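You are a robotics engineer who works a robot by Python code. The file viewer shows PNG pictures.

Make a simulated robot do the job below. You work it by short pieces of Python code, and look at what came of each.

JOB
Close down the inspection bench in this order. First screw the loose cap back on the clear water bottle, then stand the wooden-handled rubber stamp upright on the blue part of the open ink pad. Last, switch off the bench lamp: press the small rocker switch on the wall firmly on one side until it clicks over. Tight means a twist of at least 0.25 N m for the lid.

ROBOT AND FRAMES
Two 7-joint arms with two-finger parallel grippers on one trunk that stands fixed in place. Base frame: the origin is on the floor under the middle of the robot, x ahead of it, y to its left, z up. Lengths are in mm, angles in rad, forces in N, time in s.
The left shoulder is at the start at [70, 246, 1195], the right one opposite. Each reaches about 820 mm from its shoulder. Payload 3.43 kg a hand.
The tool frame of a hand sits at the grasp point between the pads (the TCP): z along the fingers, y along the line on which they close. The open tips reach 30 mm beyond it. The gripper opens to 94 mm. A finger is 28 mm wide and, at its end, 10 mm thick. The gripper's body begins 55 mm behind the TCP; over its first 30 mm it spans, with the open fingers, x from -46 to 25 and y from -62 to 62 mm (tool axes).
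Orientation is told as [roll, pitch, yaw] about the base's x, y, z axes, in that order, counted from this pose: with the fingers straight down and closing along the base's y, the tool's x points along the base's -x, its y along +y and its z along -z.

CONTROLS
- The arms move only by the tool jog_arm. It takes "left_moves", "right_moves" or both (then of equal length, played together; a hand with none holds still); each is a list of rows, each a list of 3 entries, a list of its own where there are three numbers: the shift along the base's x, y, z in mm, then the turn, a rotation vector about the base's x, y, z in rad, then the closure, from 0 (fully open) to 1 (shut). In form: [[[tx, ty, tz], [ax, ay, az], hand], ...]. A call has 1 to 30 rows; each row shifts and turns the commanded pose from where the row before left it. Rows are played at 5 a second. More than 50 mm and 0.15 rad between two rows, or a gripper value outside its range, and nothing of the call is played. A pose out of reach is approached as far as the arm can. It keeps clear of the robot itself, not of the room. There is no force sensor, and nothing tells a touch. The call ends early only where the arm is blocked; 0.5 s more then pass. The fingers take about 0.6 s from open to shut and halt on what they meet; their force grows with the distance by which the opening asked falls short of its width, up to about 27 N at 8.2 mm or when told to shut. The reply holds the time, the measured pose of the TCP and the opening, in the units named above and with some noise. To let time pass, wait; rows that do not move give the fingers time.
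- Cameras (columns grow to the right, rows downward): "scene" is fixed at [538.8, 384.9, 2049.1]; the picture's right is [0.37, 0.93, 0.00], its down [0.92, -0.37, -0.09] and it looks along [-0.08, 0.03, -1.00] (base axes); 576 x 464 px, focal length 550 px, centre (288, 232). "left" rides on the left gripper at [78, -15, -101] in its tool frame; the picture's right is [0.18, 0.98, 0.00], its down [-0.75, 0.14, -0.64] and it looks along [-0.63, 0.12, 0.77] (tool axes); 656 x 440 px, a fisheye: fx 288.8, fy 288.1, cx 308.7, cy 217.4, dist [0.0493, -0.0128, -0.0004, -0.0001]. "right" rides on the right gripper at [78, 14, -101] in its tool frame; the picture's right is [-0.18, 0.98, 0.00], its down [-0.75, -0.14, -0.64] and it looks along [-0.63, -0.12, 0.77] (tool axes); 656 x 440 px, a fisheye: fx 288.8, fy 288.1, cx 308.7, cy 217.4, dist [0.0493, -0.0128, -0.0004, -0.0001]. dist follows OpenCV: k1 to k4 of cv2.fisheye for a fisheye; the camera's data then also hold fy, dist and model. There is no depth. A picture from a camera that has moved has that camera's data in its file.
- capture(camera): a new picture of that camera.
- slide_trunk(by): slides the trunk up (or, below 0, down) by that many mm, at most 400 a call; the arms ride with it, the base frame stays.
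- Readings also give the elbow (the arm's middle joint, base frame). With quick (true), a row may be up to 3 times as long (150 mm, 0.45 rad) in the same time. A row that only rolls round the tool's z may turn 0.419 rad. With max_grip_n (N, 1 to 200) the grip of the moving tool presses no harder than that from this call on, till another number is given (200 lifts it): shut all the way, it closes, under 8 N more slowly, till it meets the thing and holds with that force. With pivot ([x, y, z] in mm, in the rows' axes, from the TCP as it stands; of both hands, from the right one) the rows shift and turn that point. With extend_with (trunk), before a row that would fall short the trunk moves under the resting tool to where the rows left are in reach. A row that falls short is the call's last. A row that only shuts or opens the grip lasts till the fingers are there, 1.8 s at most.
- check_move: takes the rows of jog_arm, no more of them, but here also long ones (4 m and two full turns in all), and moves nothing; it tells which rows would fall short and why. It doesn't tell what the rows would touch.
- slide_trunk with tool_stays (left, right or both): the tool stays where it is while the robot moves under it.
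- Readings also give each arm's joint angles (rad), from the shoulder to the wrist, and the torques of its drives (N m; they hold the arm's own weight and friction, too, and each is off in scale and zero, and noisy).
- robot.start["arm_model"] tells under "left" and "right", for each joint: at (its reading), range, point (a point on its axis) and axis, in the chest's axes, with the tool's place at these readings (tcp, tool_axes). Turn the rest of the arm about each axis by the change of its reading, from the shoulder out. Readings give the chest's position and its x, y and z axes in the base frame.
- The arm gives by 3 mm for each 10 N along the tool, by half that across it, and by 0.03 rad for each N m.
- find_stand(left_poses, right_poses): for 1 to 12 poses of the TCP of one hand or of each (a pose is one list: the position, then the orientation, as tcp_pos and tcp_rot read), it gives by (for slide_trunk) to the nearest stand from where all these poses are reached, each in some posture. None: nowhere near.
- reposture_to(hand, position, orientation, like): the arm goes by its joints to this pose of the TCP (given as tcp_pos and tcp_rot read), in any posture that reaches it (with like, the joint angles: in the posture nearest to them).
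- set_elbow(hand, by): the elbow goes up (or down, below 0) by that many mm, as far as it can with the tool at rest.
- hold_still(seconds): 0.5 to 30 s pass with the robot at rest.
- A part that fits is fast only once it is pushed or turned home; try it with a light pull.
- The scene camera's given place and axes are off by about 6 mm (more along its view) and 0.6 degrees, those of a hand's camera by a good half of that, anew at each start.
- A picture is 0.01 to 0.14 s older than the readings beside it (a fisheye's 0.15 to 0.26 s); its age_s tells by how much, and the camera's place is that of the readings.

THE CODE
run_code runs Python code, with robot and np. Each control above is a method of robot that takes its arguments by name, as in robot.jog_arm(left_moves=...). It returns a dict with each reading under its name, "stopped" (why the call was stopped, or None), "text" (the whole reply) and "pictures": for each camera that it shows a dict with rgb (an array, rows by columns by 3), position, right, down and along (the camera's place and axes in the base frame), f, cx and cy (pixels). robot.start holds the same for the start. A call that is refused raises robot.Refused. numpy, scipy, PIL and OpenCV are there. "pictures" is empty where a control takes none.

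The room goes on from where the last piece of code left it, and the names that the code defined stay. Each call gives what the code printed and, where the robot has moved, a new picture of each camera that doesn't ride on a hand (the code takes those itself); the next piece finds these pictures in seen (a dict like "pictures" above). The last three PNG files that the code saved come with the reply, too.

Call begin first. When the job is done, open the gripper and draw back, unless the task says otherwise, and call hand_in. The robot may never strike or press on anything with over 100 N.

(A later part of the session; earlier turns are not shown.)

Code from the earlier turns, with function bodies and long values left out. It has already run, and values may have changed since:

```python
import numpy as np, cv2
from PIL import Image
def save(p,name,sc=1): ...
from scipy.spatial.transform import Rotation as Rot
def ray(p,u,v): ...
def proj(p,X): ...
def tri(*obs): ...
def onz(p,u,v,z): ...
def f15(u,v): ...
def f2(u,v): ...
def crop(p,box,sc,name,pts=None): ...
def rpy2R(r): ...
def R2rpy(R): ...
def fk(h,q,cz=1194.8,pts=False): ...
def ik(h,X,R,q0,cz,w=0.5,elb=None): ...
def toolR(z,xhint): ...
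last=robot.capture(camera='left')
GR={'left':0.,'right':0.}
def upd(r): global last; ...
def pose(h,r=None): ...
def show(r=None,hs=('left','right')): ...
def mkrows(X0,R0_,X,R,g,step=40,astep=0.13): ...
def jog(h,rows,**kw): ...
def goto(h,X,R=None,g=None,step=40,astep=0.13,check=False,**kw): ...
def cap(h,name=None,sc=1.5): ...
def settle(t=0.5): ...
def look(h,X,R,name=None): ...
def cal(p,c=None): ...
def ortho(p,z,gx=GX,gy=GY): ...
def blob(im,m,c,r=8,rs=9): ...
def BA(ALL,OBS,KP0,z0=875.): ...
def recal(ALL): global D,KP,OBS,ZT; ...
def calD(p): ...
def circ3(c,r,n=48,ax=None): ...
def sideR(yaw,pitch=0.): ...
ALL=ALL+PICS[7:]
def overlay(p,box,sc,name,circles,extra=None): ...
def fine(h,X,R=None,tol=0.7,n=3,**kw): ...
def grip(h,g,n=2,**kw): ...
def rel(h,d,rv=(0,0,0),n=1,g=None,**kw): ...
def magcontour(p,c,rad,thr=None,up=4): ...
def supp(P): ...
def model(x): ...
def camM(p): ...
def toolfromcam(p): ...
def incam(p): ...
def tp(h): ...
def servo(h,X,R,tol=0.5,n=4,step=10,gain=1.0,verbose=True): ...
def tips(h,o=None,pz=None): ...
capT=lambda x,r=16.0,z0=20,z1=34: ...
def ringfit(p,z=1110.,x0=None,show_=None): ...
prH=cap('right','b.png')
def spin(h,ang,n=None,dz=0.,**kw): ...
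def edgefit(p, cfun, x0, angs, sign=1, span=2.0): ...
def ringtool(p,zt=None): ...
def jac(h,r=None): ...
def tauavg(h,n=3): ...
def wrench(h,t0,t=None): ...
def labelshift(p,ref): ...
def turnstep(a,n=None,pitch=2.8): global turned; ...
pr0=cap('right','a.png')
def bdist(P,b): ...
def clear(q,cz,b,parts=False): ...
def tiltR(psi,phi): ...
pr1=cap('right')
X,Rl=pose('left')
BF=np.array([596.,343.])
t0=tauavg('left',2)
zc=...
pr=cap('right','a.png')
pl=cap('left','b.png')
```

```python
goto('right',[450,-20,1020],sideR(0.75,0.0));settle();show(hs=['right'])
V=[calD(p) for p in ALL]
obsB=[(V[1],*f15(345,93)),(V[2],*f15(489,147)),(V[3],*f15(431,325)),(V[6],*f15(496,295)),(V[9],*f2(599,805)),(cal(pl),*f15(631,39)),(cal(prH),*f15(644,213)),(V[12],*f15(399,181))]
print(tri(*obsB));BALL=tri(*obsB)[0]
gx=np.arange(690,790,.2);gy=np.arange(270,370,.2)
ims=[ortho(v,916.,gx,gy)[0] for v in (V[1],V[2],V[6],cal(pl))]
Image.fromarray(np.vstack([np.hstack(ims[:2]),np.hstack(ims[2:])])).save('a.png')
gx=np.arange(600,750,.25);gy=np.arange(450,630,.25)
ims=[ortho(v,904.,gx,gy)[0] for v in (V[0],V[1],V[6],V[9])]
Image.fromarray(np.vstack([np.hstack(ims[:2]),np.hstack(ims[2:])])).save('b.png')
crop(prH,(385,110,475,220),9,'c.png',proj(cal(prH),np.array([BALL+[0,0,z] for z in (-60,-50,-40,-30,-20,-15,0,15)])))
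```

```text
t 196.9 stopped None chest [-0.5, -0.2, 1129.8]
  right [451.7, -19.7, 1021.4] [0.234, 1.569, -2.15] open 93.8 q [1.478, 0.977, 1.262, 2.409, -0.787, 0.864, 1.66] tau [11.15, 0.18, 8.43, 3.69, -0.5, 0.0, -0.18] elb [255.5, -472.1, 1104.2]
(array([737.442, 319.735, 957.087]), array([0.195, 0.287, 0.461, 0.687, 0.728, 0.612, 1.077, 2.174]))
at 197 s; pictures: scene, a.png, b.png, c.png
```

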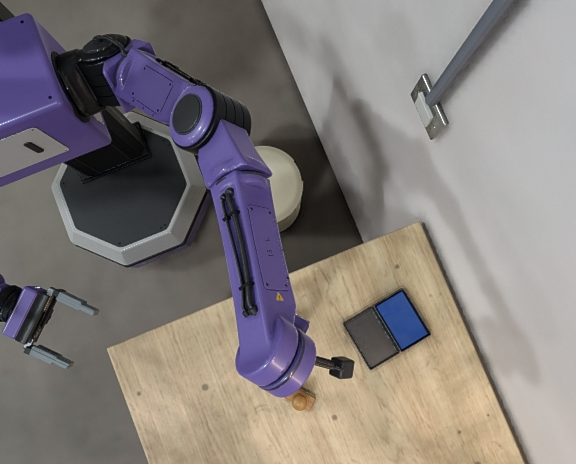

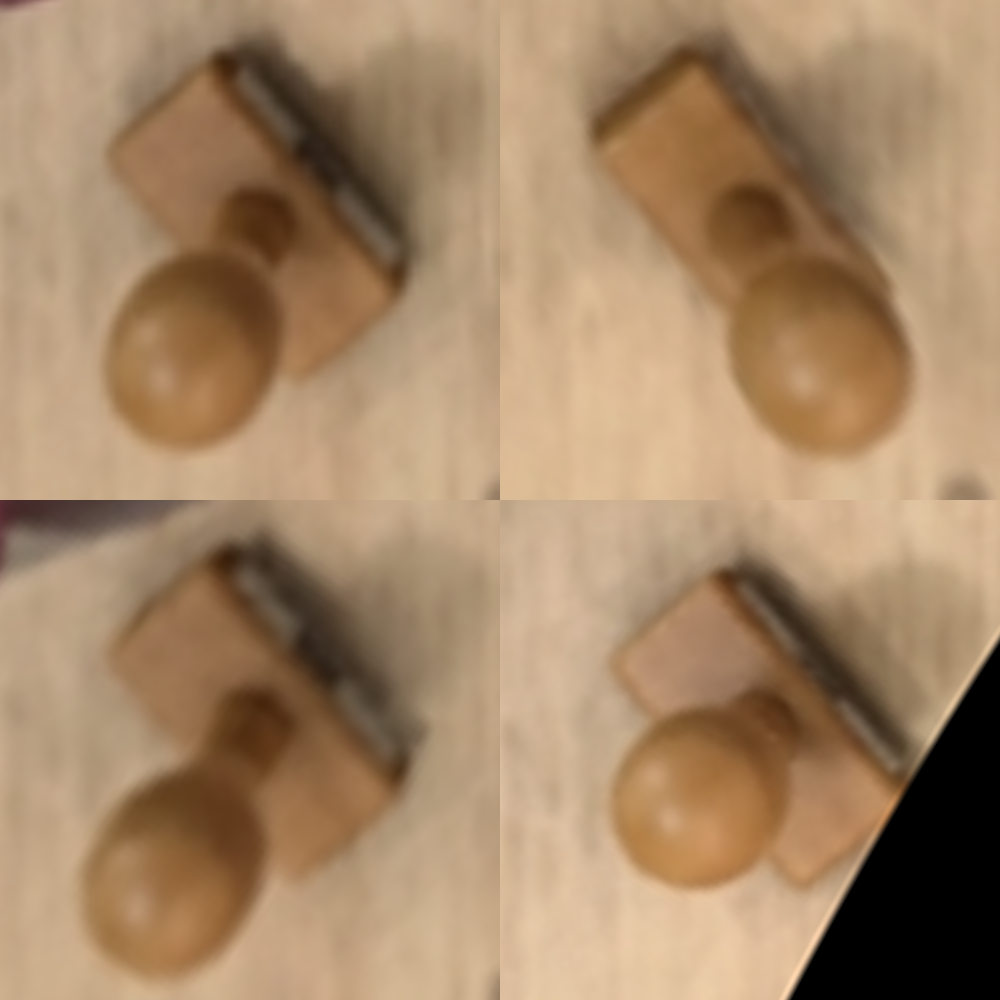

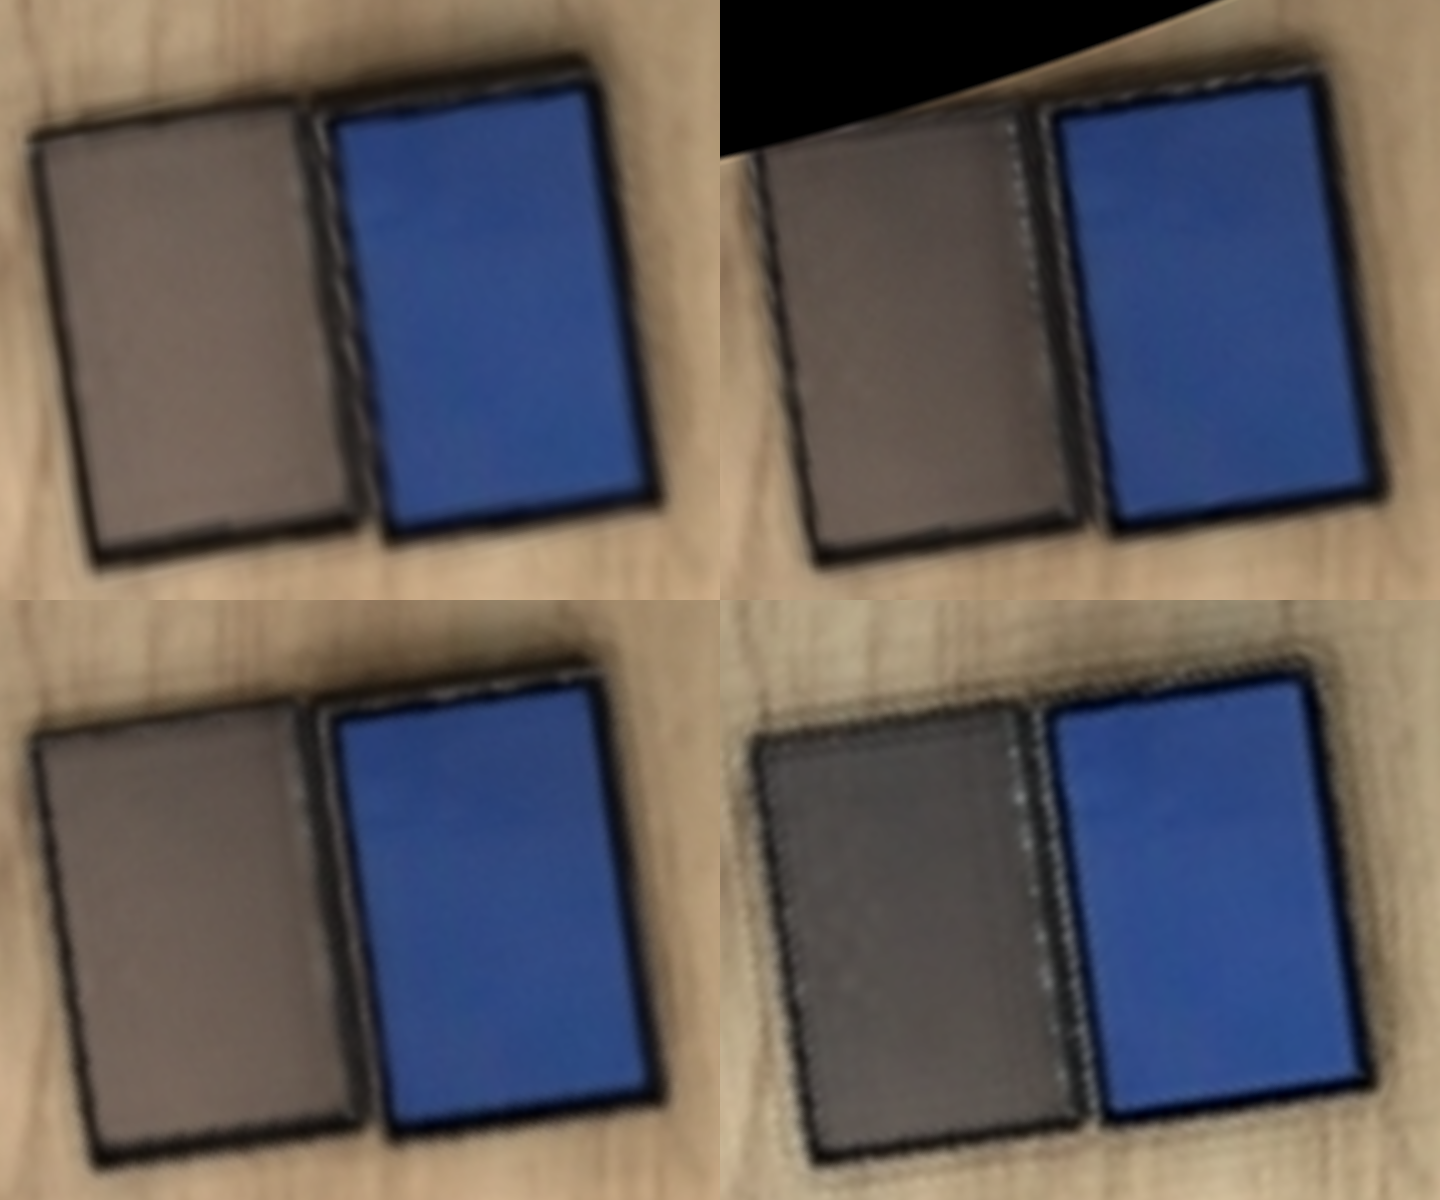

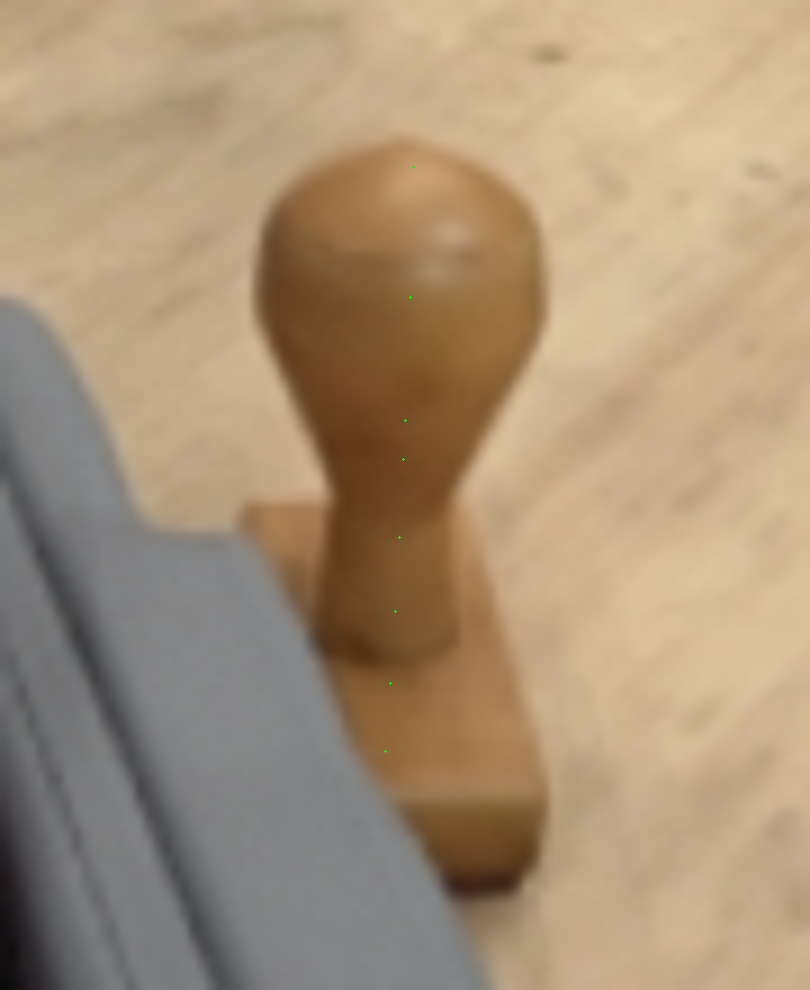

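```python
def path(h,wps,g=None,step=35,astep=0.12):
    X0,R0_=pose(h);rows=[]
    for X,R in wps:
        rows+=mkrows(X0,R0_,X,R,GR[h] if g is None else g,step,astep);X0,R0_=np.array(X,float),R
    return rows
def simclear(rows,b=None):
    b=BF if b is None else b
    X,R=pose('left');q=np.array(last['left_joint angles']);cz=last['chest position'][2];out=[]
    for r in rows:
        X=X+r[0];R=Rot.from_rotvec(r[1]).as_matrix()@R;q,er=ik('left',X,R,q,cz,w=2);out.append((round(clear(q,cz,b)),round(er,1)))
    print(out);print(q,fk('left',q,cz,True)[2][[3,5]])
BALL=np.array([737.,320.,958.5]);RS=tiltR(1.2,0.95);GS=BALL-14*RS[:,2];print(GS,GS-190*RS[:,2])
X,Rl=pose('left')
w=[(X+[0,0,15],Rl),(np.array([640,215,1225]),tiltR(1.2,0.5)),(np.array([690,235,1080]),RS),(GS-70*RS[:,2],RS),(GS,RS)]
rows=path('left',w,step=45,astep=0.14);print(len(rows));print(robot.check_move(left_moves=rows)['text']);simclear(rows)
```

```text
[732.874 309.386 966.644] [ 676.872  165.34  1077.163]
14
every row is in reach
[(144, np.float64(0.0)), (145, np.float64(0.0)), (150, np.float64(0.0)), (157, np.float64(0.0)), (167, np.float64(0.0)), (182, np.float64(0.0)), (152, np.float64(0.0)), (125, np.float64(0.0)), (106, np.float64(0.0)), (100, np.float64(0.0)), (87, np.float64(0.0)), (74, np.float64(0.0)), (55, np.float64(0.0)), (46, np.float64(0.0))]
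[ 1.769  0.004  0.453  0.588 -1.022 -1.535 -0.911] [[ 359.071  234.399 1160.797]
 [ 676.927  165.311 1077.159]]
at 197 s; pictures: scene
```

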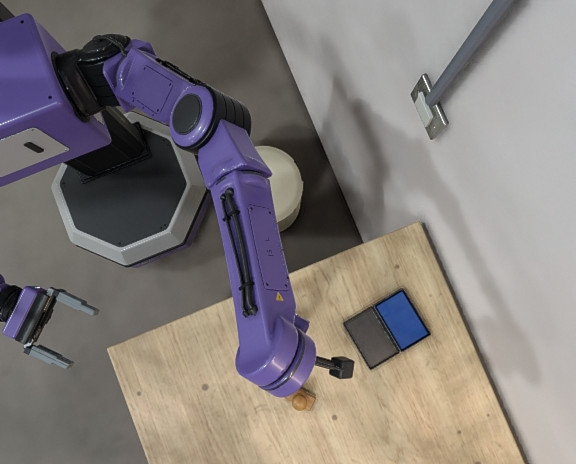

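```python
def st():
    show(hs=['left']);print('  clear',clear(np.array(last['left_joint angles']),last['chest position'][2],BF,True).round())
jog('left',path('left',w[:2],step=30));st()
jog('left',path('left',w[2:3],step=30));st()
jog('left',path('left',w[3:4],step=25));settle();st()
pl=cap('left');pr=cap('right','b.png');T=toolfromcam(pl)
v=cal(pl);c=proj(v,BALL).astype(int)
overlay(v,(200,80,430,280),4,'a.png',[(BALL,15),(BALL-[0,0,47],7)],tips('left',pz=T))
```

```text
t 198.9 stopped None chest [-0.4, -0.0, 1130.1]
  left [642.7, 214.4, 1225.3] [0.002, 0.504, -1.937] open 56.3 q [2.283, 0.047, 0.756, 0.658, -0.328, -2.187, -0.867] tau [16.6, 0.69, 2.09, -5.54, -0.58, -0.19, 0.1] elb [304.1, 238.9, 1304.2]
  clear [248. 267. 195. 183. 214.]
t 200.7 stopped None chest [0.2, 0.1, 1131.8]
  left [688.0, 235.6, 1080.7] [-0.006, 0.943, -1.946] open 56.3 q [2.11, -0.026, 0.536, 0.909, -0.853, -1.778, -0.75] tau [18.27, 1.03, 1.83, -6.3, -0.87, -0.45, 0.07] elb [328.9, 224.9, 1256.0]
  clear [173. 184. 130.  99. 126.]
t 202.7 stopped None chest [-0.6, 0.0, 1129.8]
  left [713.8, 257.1, 1007.2] [0.006, 0.952, -1.943] open 56.3 q [1.918, -0.037, 0.496, 0.761, -0.956, -1.658, -0.789] tau [19.67, 1.2, 1.51, -6.35, -0.8, -0.52, 0.04] elb [348.6, 222.2, 1203.4]
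  clear [138. 157. 106.  74. 102.]
at 203 s; pictures: scene, b.png, a.png
```

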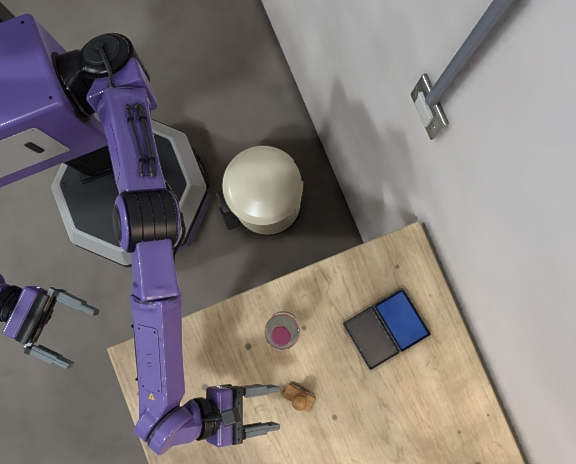

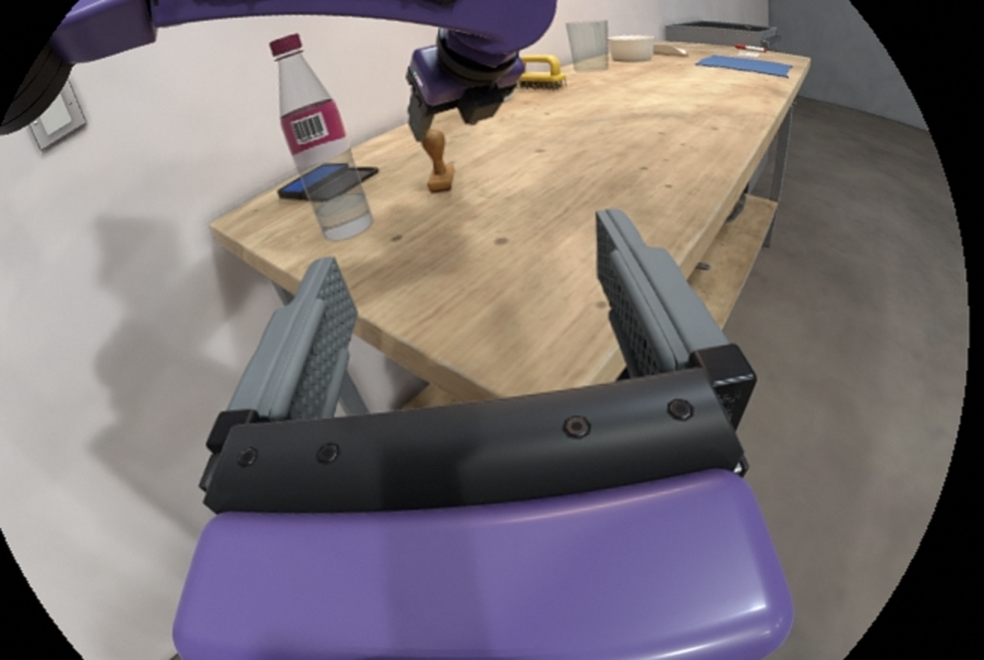

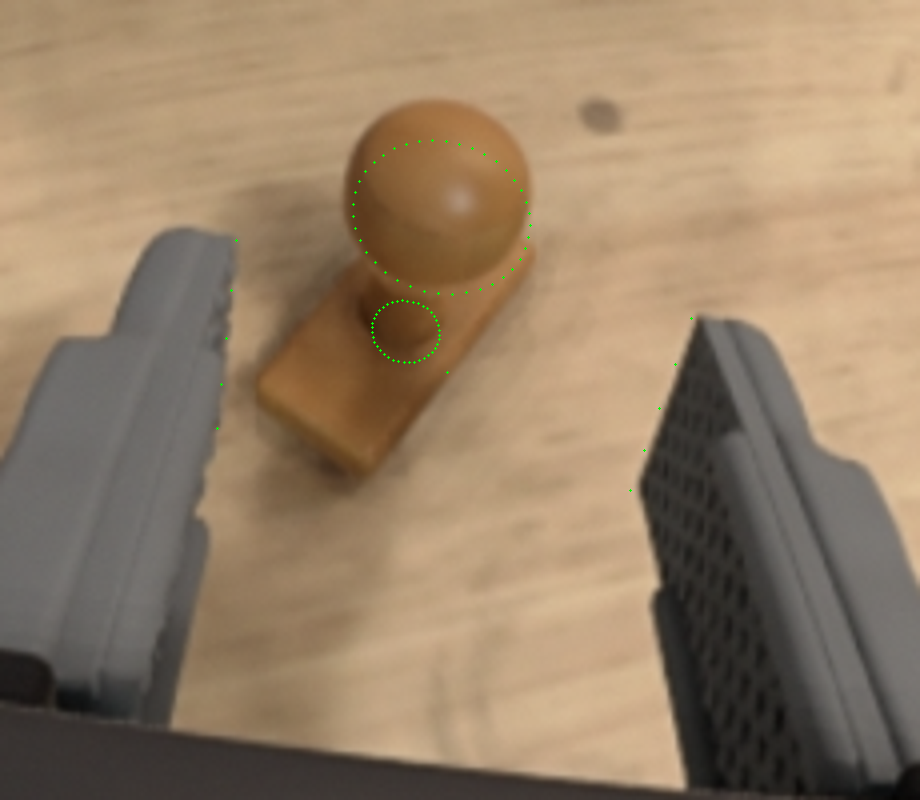

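```python
o1=(v,200+438/4-.375,80+193/4-.375)
oR=(cal(prH),385+400/9-.45,110+277/9-.45)
print(tri(o1,oR));print(tri(o1,oR,*obsB[:6]))
for z in (956,959,962): print(onz(*o1,z))
print(onz(v,200+395/4-.375,80+315/4-.375,912))
B2=tri(o1,oR,*obsB[:6])[0];GS=np.r_[B2[:2],959.5]-14*RS[:,2]
T=servo('left',GS-25*RS[:,2],RS,n=2,step=12);st()
pl=cap('left');v=cal(pl)
overlay(v,(220,100,410,280),5,'a.png',[(np.r_[B2[:2],959.5],15),(B2-[0,0,47],7)],tips('left',pz=toolfromcam(pl)))
```

```text
(array([737.352, 322.283, 959.389]), array([1.275, 1.275]))
(array([736.631, 320.106, 959.778]), array([2.921, 0.39 , 0.673, 0.977, 1.584, 0.393, 1.088, 0.708]))
[738.229 325.598 956.   ]
[737.273 323.901 959.   ]
[736.317 322.204 962.   ]
[735.654 323.734 912.   ]
servo left [725.067 290.422 982.374] [ 0.003  0.949 -1.942] err [-0.069 -0.117  0.188] read [726.6, 290.8, 980.9] tau [20.21, 0.61, 1.43, -6.34, -0.78, -0.46, 0.05]
t 205.6 stopped None chest [-0.5, 0.0, 1129.8]
  left [726.6, 290.8, 980.9] [0.0, 0.952, -1.944] open 56.3 q [1.833, -0.007, 0.463, 0.667, -1.002, -1.573, -0.866] tau [20.21, 0.61, 1.43, -6.34, -0.78, -0.46, 0.05] elb [355.2, 234.0, 1178.3]
  clear [109. 122.  82.  52.  83.]
at 206 s; pictures: scene, a.png
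```

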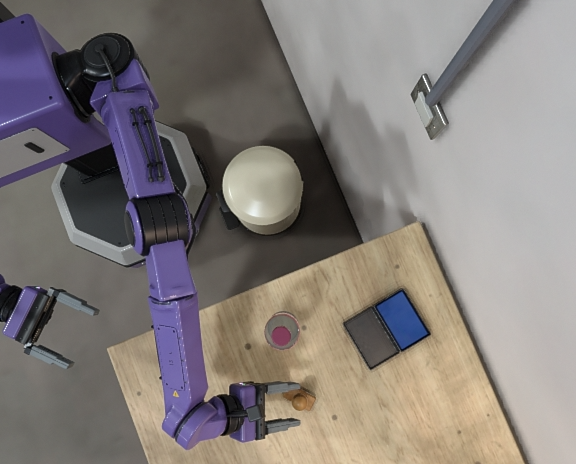

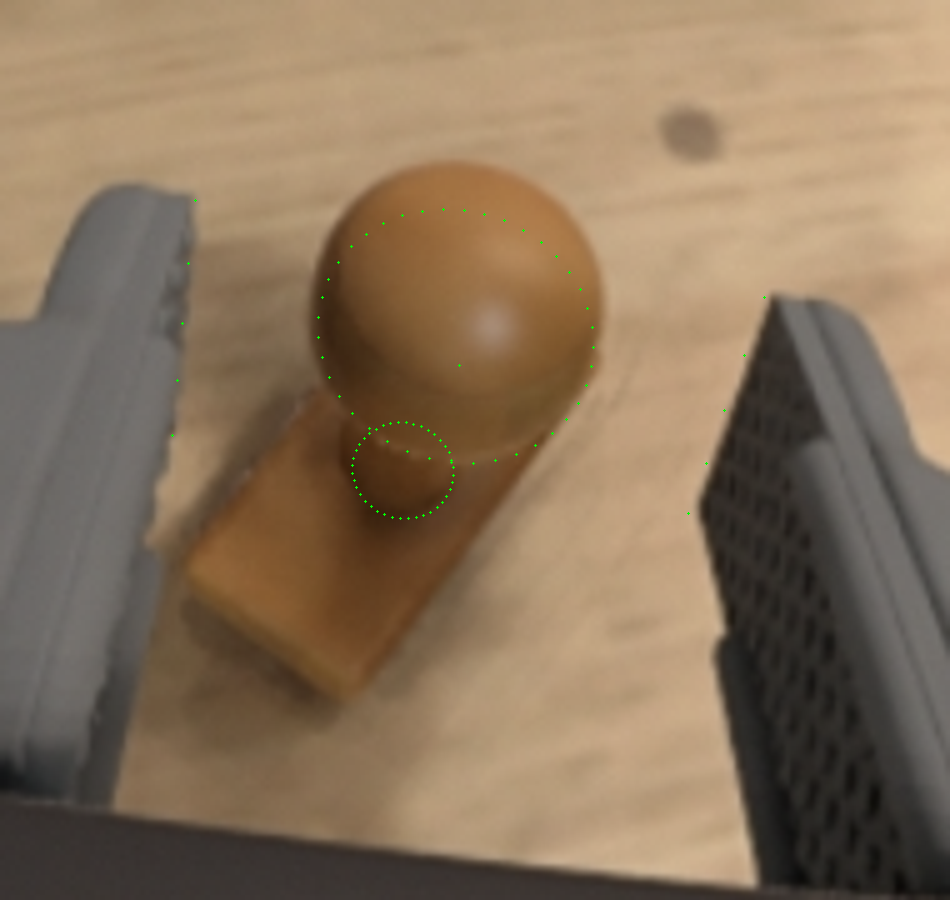

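```python
KN=np.array([737.0,322.3,960.]);GS=KN-15*RS[:,2]
grip('left',0.52,n=1)
T=servo('left',GS,RS,n=3,step=8,gain=0.7);st()
pa=cap('left')
grip('left',0.62,n=1);grip('left',1.0,n=2,max_grip_n=7);grip('left',1.0,n=1,max_grip_n=22);settle();st();TS=tp('left');PS=pose('left')
pb=cap('left');ra=cap('right')
rel('left',[0,0,25],n=4);settle();st();pc_=cap('left');rb=cap('right')
Image.fromarray(np.hstack([q['rgb'][120:280,250:380] for q in (pa,pb,pc_)])).resize((1560,640),Image.BICUBIC).save('a.png')
Image.fromarray(np.hstack([q['rgb'][50:150,250:350] for q in (ra,rb)])).resize((1400,700),Image.BICUBIC).save('b.png')
```

```text
servo left [731.338 310.146 969.699] [ 0.001  0.95  -1.937] err [-1.24  -0.782  0.974] read [733.4, 312.6, 971.3] tau [20.14, 0.45, 1.32, -6.67, -0.8, -0.43, 0.03]
t 210.4 stopped None chest [-0.5, 0.1, 1129.8]
  left [733.4, 312.6, 971.3] [-0.001, 0.95, -1.936] open 45.4 q [1.785, 0.01, 0.447, 0.604, -1.014, -1.536, -0.908] tau [20.14, 0.45, 1.32, -6.67, -0.8, -0.43, 0.03] elb [358.7, 237.7, 1164.7]
  clear [ 90. 103.  70.  44.  73.]
t 213.0 stopped None chest [-0.6, 0.1, 1129.8]
  left [732.3, 312.6, 970.5] [-0.005, 0.952, -1.951] open 29.8 q [1.792, 0.014, 0.443, 0.621, -1.019, -1.525, -0.911] tau [19.88, -0.41, 1.23, -6.52, -0.71, -0.33, 0.06] elb [360.3, 236.5, 1168.3]
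  clear [ 89. 102.  69.  43.  73.]
t 214.9 stopped None chest [-0.4, 0.1, 1129.8]
  left [732.1, 312.4, 994.3] [-0.003, 0.95, -1.947] open 29.8 q [1.847, 0.023, 0.445, 0.648, -0.997, -1.548, -0.925] tau [20.32, -0.37, 1.24, -6.67, -0.85, -0.44, 0.02] elb [355.9, 240.8, 1183.2]
  clear [ 91. 107.  69.  43.  78.]
at 215 s; pictures: scene, a.png, b.png
```

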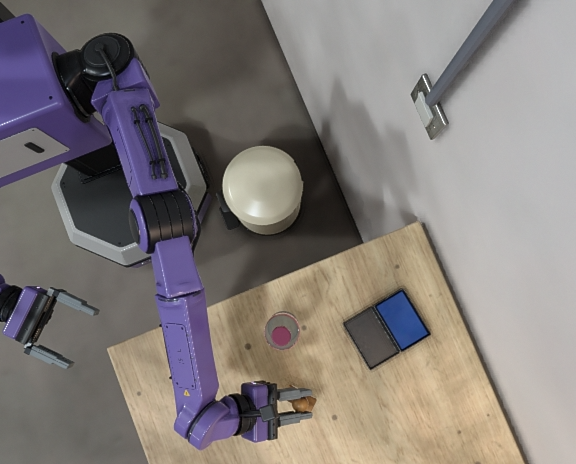

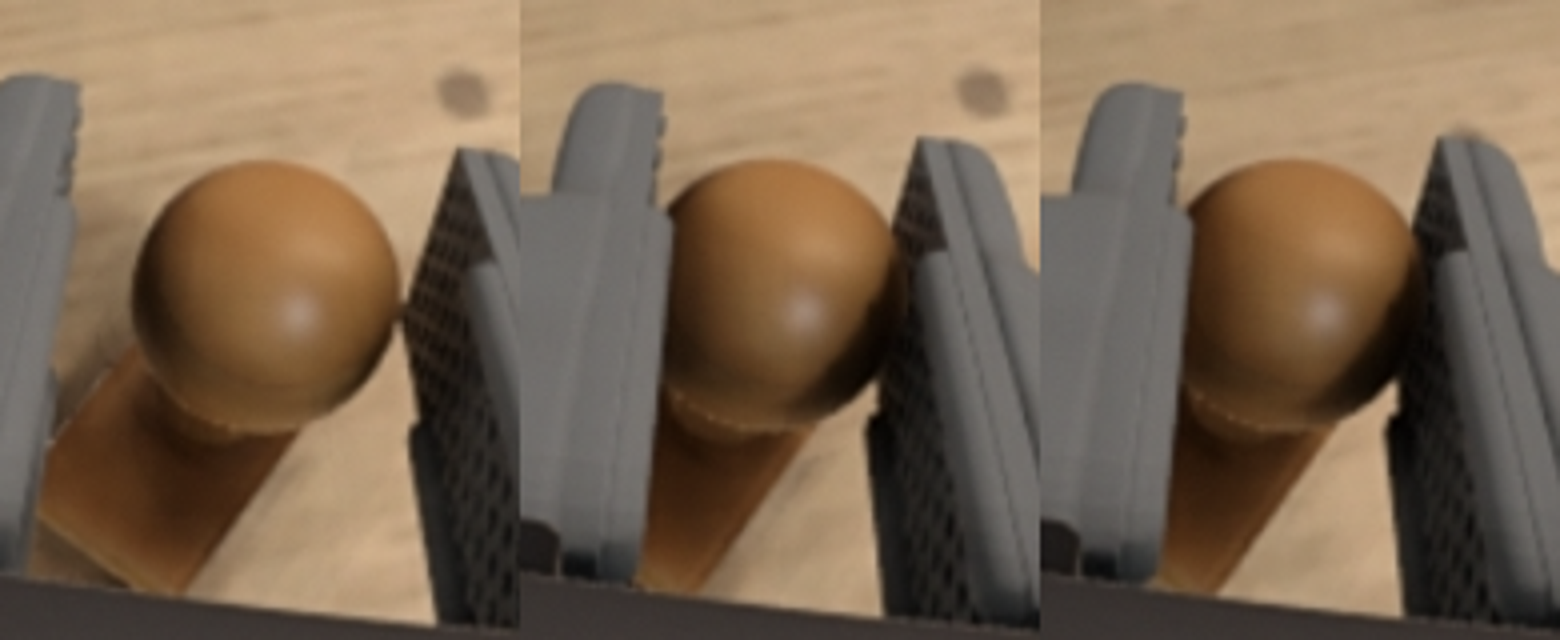

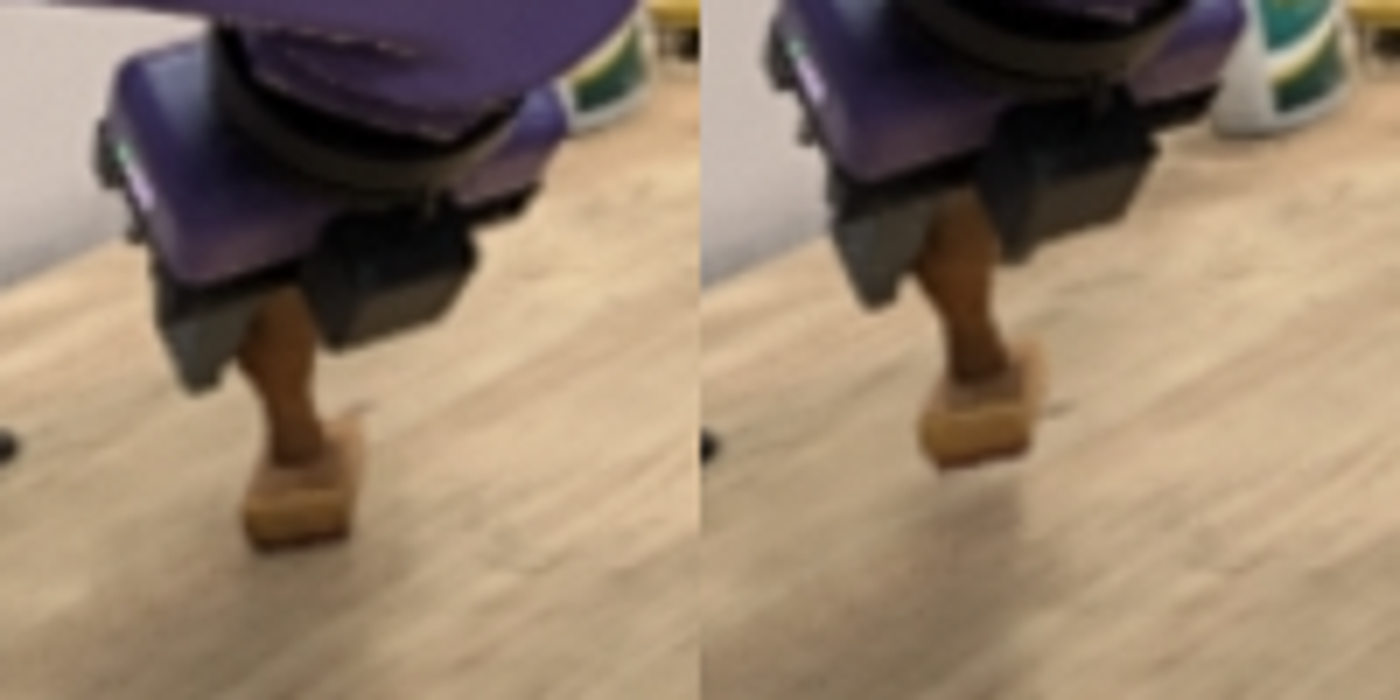

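```python
RSg=TS[1];RP_=Rot.from_rotvec([0,0,-0.54]).as_matrix()@RSg
KT=RSg.T@(KN-TS[0]);print('knob in tool',KT,TS[0])
PADC=np.array([674.,571.5]);GP=np.r_[PADC,KN[2]+11]-RP_@KT;print(GP)
w=[(np.array([715,275,1090.]),RSg),(np.array([680,265,1240.]),RSg),(np.array([GP[0],GP[1]-20,1240.]),RP_),(GP+[0,0,50],RP_)]
rows=path('left',w+[(GP,RP_)],step=45,astep=0.14);print(len(rows));ck=robot.check_move(left_moves=rows)['text'];print(ck);simclear(rows)
if 'every row' in ck:
    jog('left',path('left',w[:2],step=22));st()
    jog('left',path('left',w[2:3],step=25));settle();st()
    cap('left','a.png');cap('right','b.png')
```

```text
knob in tool [-0.736  2.548 15.962] [730.042 311.536 969.876]
[662.498 565.845 980.876]
21
every row is in reach
[(53, np.float64(0.0)), (65, np.float64(0.0)), (74, np.float64(0.0)), (86, np.float64(0.0)), (103, np.float64(0.0)), (123, np.float64(0.0)), (149, np.float64(0.0)), (120, np.float64(0.0)), (106, np.float64(0.0)), (105, np.float64(0.0)), (107, np.float64(0.0)), (116, np.float64(0.0)), (128, np.float64(0.0)), (147, np.float64(0.0)), (118, np.float64(0.0)), (92, np.float64(0.0)), (80, np.float64(0.0)), (70, np.float64(0.0)), (63, np.float64(0.0)), (60, np.float64(0.0)), (54, np.float64(0.0))]
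[ 2.226  0.943  0.442  1.364 -1.954 -0.772 -1.446] [[ 229.314  472.975 1218.651]
 [ 540.06   471.343 1091.234]]
t 218.1 stopped None chest [0.2, -0.5, 1129.7]
  left [678.5, 265.6, 1239.8] [-0.004, 0.95, -1.947] open 29.8 q [2.262, -0.009, 0.581, 0.682, -0.738, -1.97, -1.004] tau [18.37, 1.15, 1.34, -6.8, -0.85, -0.49, 0.04] elb [308.1, 227.8, 1296.4]
  clear [229. 241. 175. 149. 227.]
t 221.5 stopped None chest [0.2, -0.2, 1129.4]
  left [663.4, 546.5, 1241.0] [-0.009, 0.95, -2.488] open 29.8 q [2.527, 0.812, 0.634, 1.124, -1.325, -1.197, -1.948] tau [14.61, -8.61, 6.31, -4.03, -0.63, 0.22, 0.08] elb [213.3, 445.4, 1289.6]
  clear [201. 184. 170. 149. 266.]
at 222 s; pictures: scene, a.png, b.png
```

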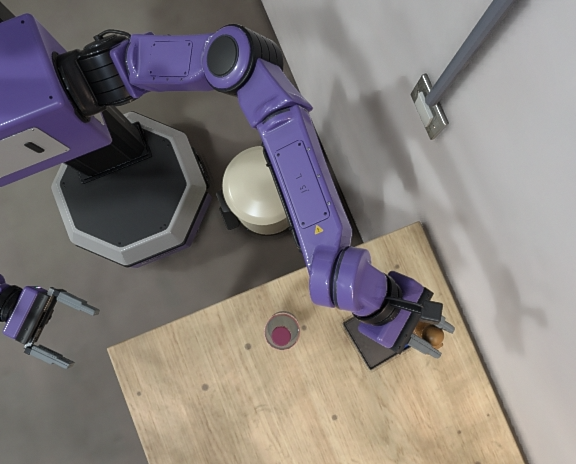

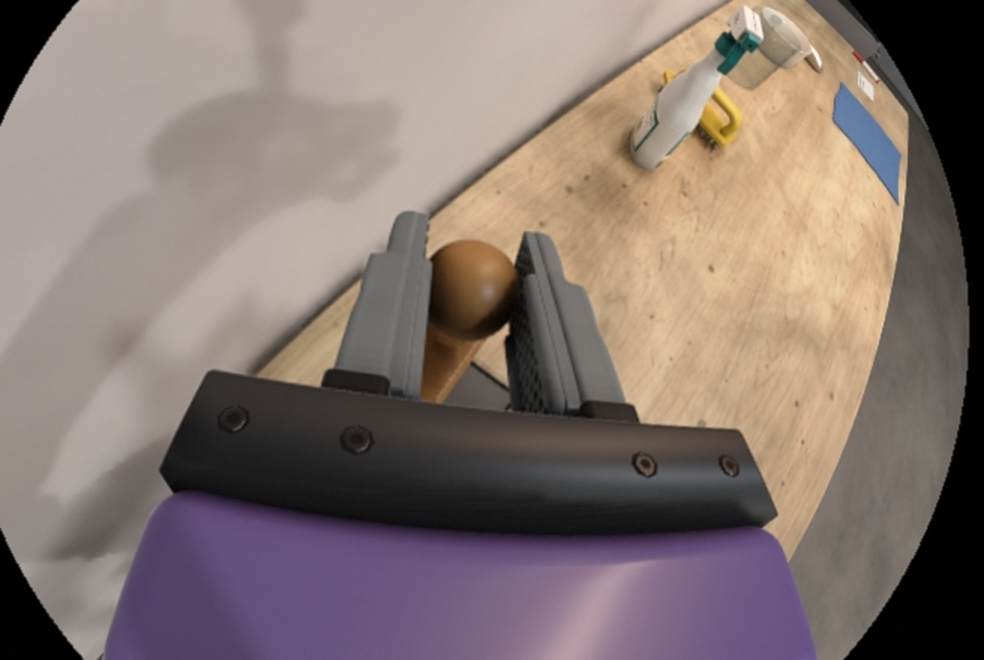

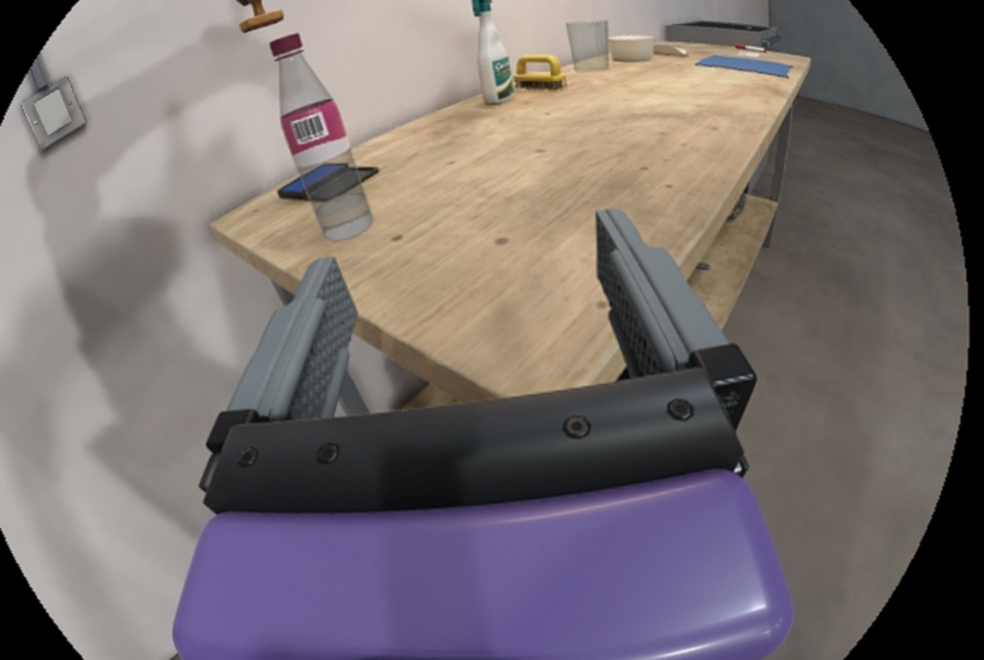

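```python
w=[(np.array([430,120,1020.]),sideR(0.95,0.0)),(np.array([440,270,985.]),sideR(1.05,-0.1))]
rows=path('right',w);ck=robot.check_move(right_moves=rows)['text'];print(ck)
if 'every row' in ck: jog('right',rows);show(hs=['right'])
goto('left',GP+[0,0,130],RP_,step=25);st()
goto('left',GP+[0,0,25],RP_,step=20);settle();st()
pl=cap('left');pr=cap('right','b.png')
vr=cal(pr);c=proj(vr,[674,571,940]).astype(int)
def rect(c,a,l,w_,n=8):
    u=np.array([np.cos(a),np.sin(a),0]);v_=np.array([-np.sin(a),np.cos(a),0]);t=np.linspace(-1,1,n)
    return np.array(c)+np.vstack([np.outer(t,u)*l/2+s_*v_*w_/2 for s_ in(-1,1)]+[np.outer(t,v_)*w_/2+s_*u*l/2 for s_ in(-1,1)])
crop(pr,(c[0]-60,c[1]-60,c[0]+60,c[1]+45),9,'c.png',proj(vr,rect([674,571.5,909],0.145,100,63)))
crop(pl,(200,100,430,290),4,'a.png',proj(cal(pl),rect([674,571.5,909],0.145,100,63)))
```

```text
every row is in reach
t 224.1 stopped None chest [0.2, -0.3, 1129.4]
  right [439.6, 270.1, 985.7] [3.111, 1.47, 1.018] open 93.8 q [1.269, 0.016, 1.365, 1.611, -0.932, 0.78, 1.808] tau [13.68, -3.74, 10.13, 3.34, -0.42, 0.05, -0.16] elb [347.9, -222.4, 1036.6]
t 225.9 stopped None chest [0.4, -0.3, 1132.2]
  left [661.1, 564.8, 1110.1] [-0.009, 0.948, -2.496] open 29.8 q [2.435, 0.965, 0.539, 1.337, -1.648, -0.983, -1.752] tau [13.64, -8.41, 7.5, -3.62, -0.64, 0.19, 0.01] elb [205.5, 478.8, 1250.7]
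  clear [108.  91. 102.  86. 194.]
t 228.3 stopped None chest [0.8, 0.6, 1129.3]
  left [664.0, 568.0, 1004.9] [0.004, 0.956, -2.486] open 29.8 q [2.267, 0.967, 0.473, 1.368, -1.904, -0.81, -1.517] tau [14.14, -8.0, 7.64, -4.31, -0.6, 0.06, 0.0] elb [220.5, 477.0, 1221.2]
  clear [ 78.  61.  75.  72. 170.]
at 228 s; pictures: scene, b.png, c.png, a.png
```

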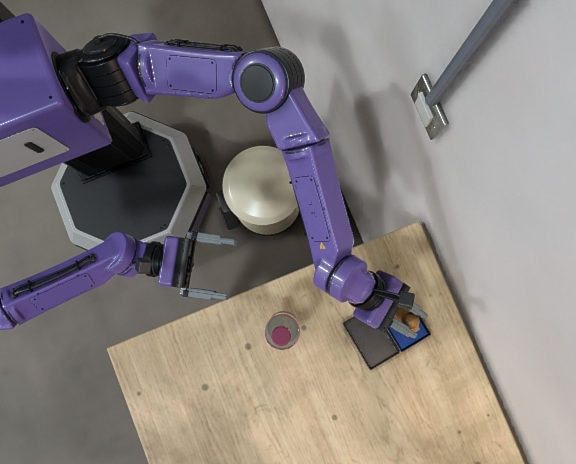

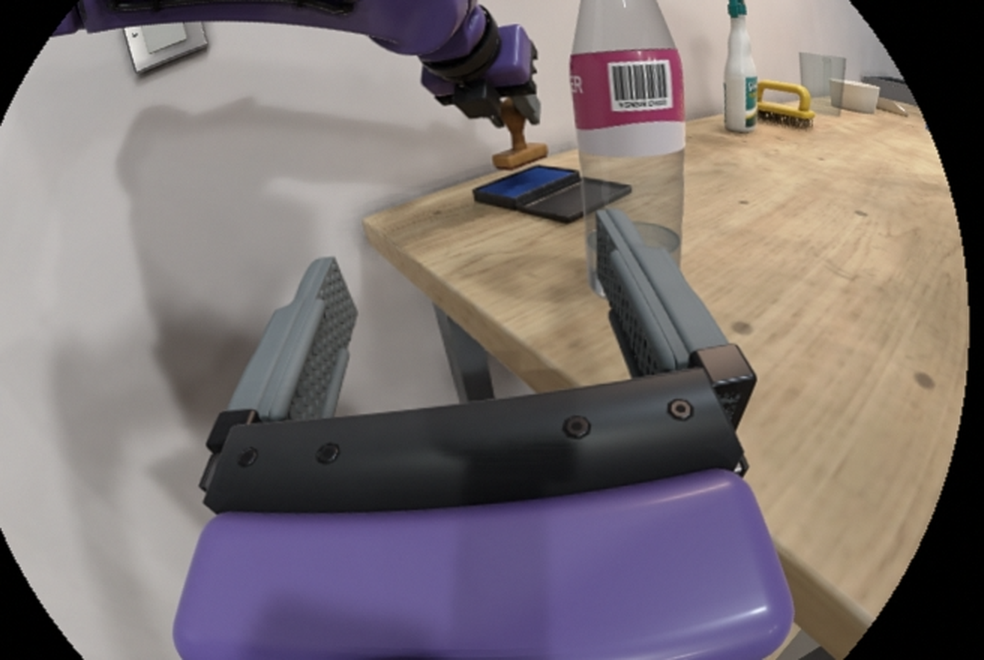

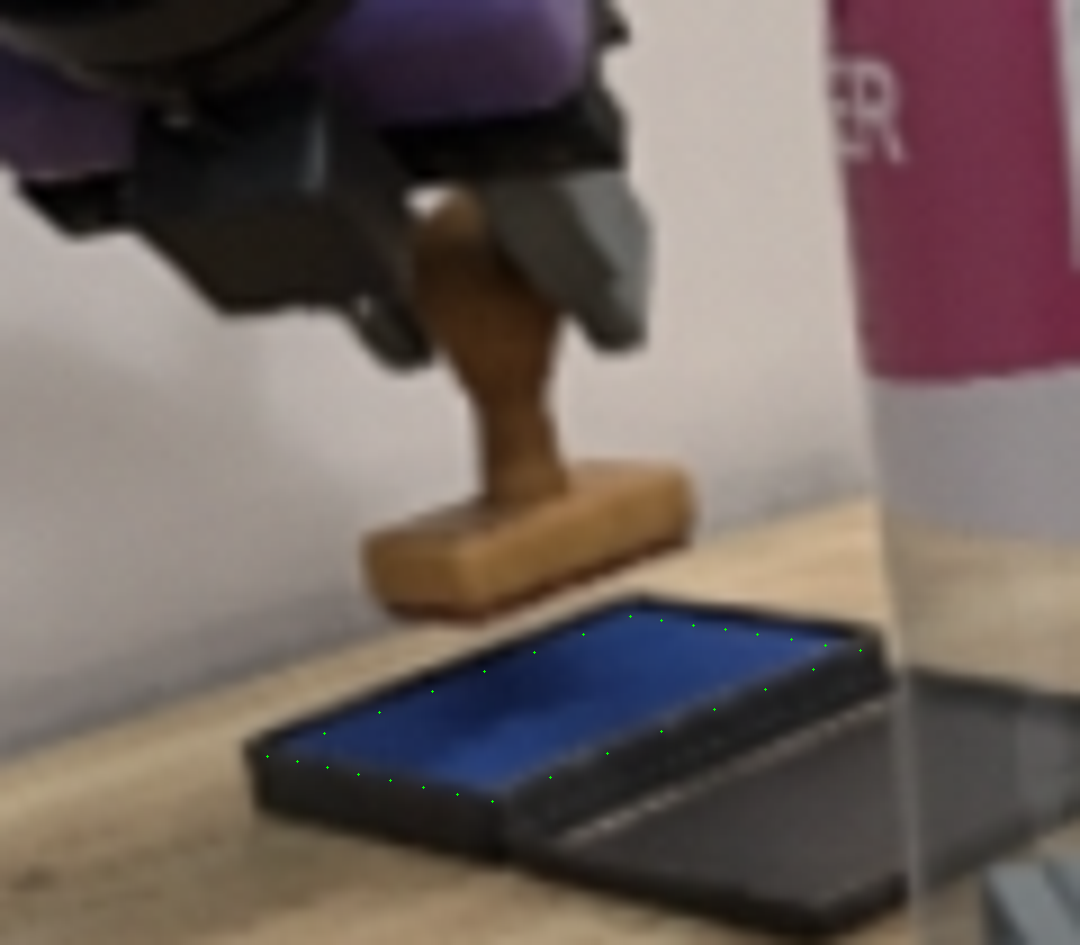

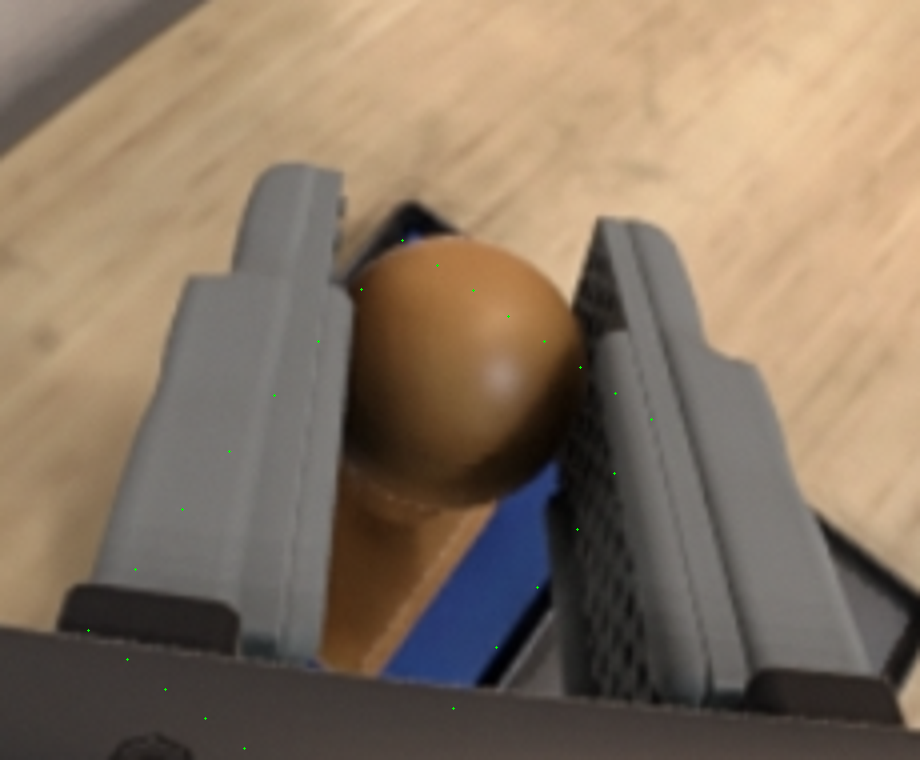

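```python
T=servo('left',GP+[1.5,0,9],RP_,n=2,step=5)
t0=tauavg('left',2);zc=pose('left')[0][2];print(zc)
for i in range(9):
    rel('left',[0,0,-1.5],n=2);settle();zc-=1.5
    W=wrench('left',t0);print('cmd',round(zc,1),last['left_tcp_pos'],W)
    if W[2]>3.5: break
pr=cap('right');crop(pr,(c[0]-60,c[1]-60,c[0]+60,c[1]+45),9,'c.png');pl=cap('left');crop(pl,(200,100,430,290),4,'a.png')
```

```text
servo left [664.    565.79  988.405] [-0.01   0.948 -2.491] err [ 0.002 -0.055 -1.47 ] read [664.9, 567.9, 989.7] tau [14.79, -7.53, 6.72, -4.11, -0.58, -0.05, 0.05]
989.8
cmd 988.3 [666.1, 567.9, 988.1] [-0.628  0.018  0.042 -0.047 -0.031 -0.088]
cmd 986.8 [665.7, 568.6, 985.5] [ 0.816  0.239 -0.56   0.018  0.021  0.046]
cmd 985.3 [665.1, 568.6, 984.8] [ 0.048 -0.288 -0.278  0.07  -0.045  0.059]
cmd 983.8 [665.8, 568.6, 985.0] [ 1.047 -0.258  1.165  0.132 -0.034  0.152]
cmd 982.3 [665.7, 568.5, 985.0] [ 0.755  0.144  3.135  0.053  0.023 -0.015]
cmd 980.8 [665.3, 566.4, 982.8] [2.399 1.375 5.884 0.155 0.072 0.054]
at 239 s; pictures: scene, c.png, a.png
```

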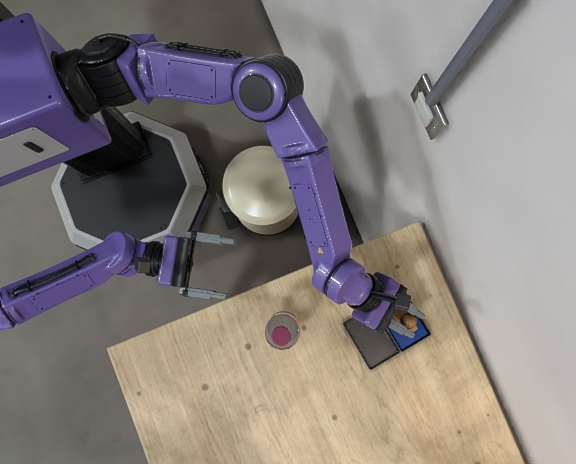

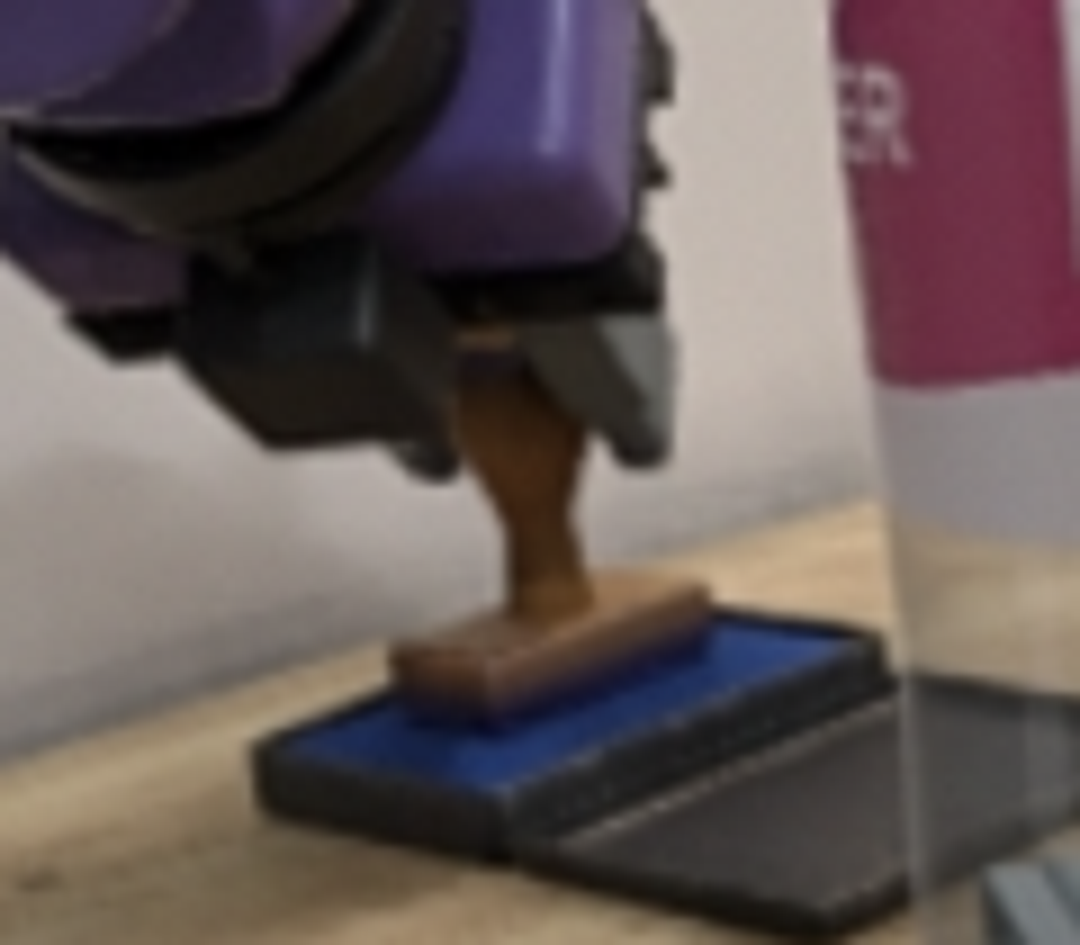

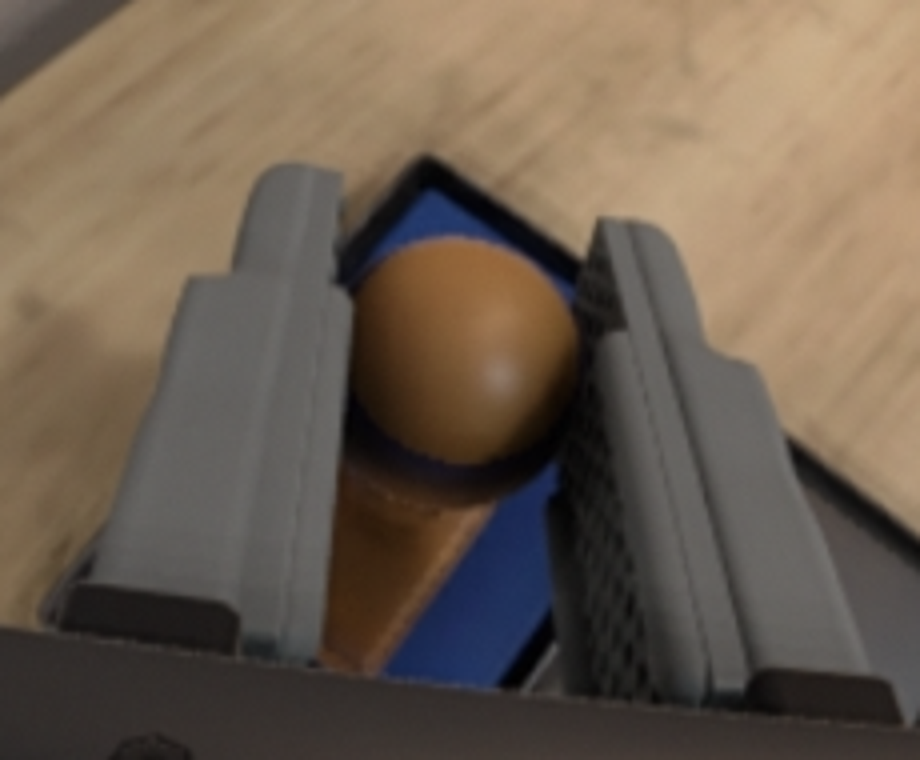

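```python
rel('left',[0,0,2],n=2)
for g in [0.7,0.62,0.5,0.35]: grip('left',g,n=1)
settle();rel('left',[0,0,30],n=4);rel('left',[-15,0,70],n=3);settle(1.0);st()
pr=cap('right');crop(pr,(c[0]-60,c[1]-60,c[0]+60,c[1]+45),9,'c.png');pl=cap('left','a.png')
```

```text
t 246.4 stopped None chest [0.2, -0.2, 1128.7]
  left [649.9, 566.4, 1083.4] [-0.018, 0.956, -2.496] open 61.5 q [2.463, 1.002, 0.476, 1.415, -1.733, -0.965, -1.669] tau [13.19, -9.23, 7.34, -3.68, -0.6, 0.1, 0.05] elb [196.9, 482.6, 1241.4]
  clear [ 98.  81.  94.  84. 182.]
at 246 s; pictures: scene, c.png, a.png
```

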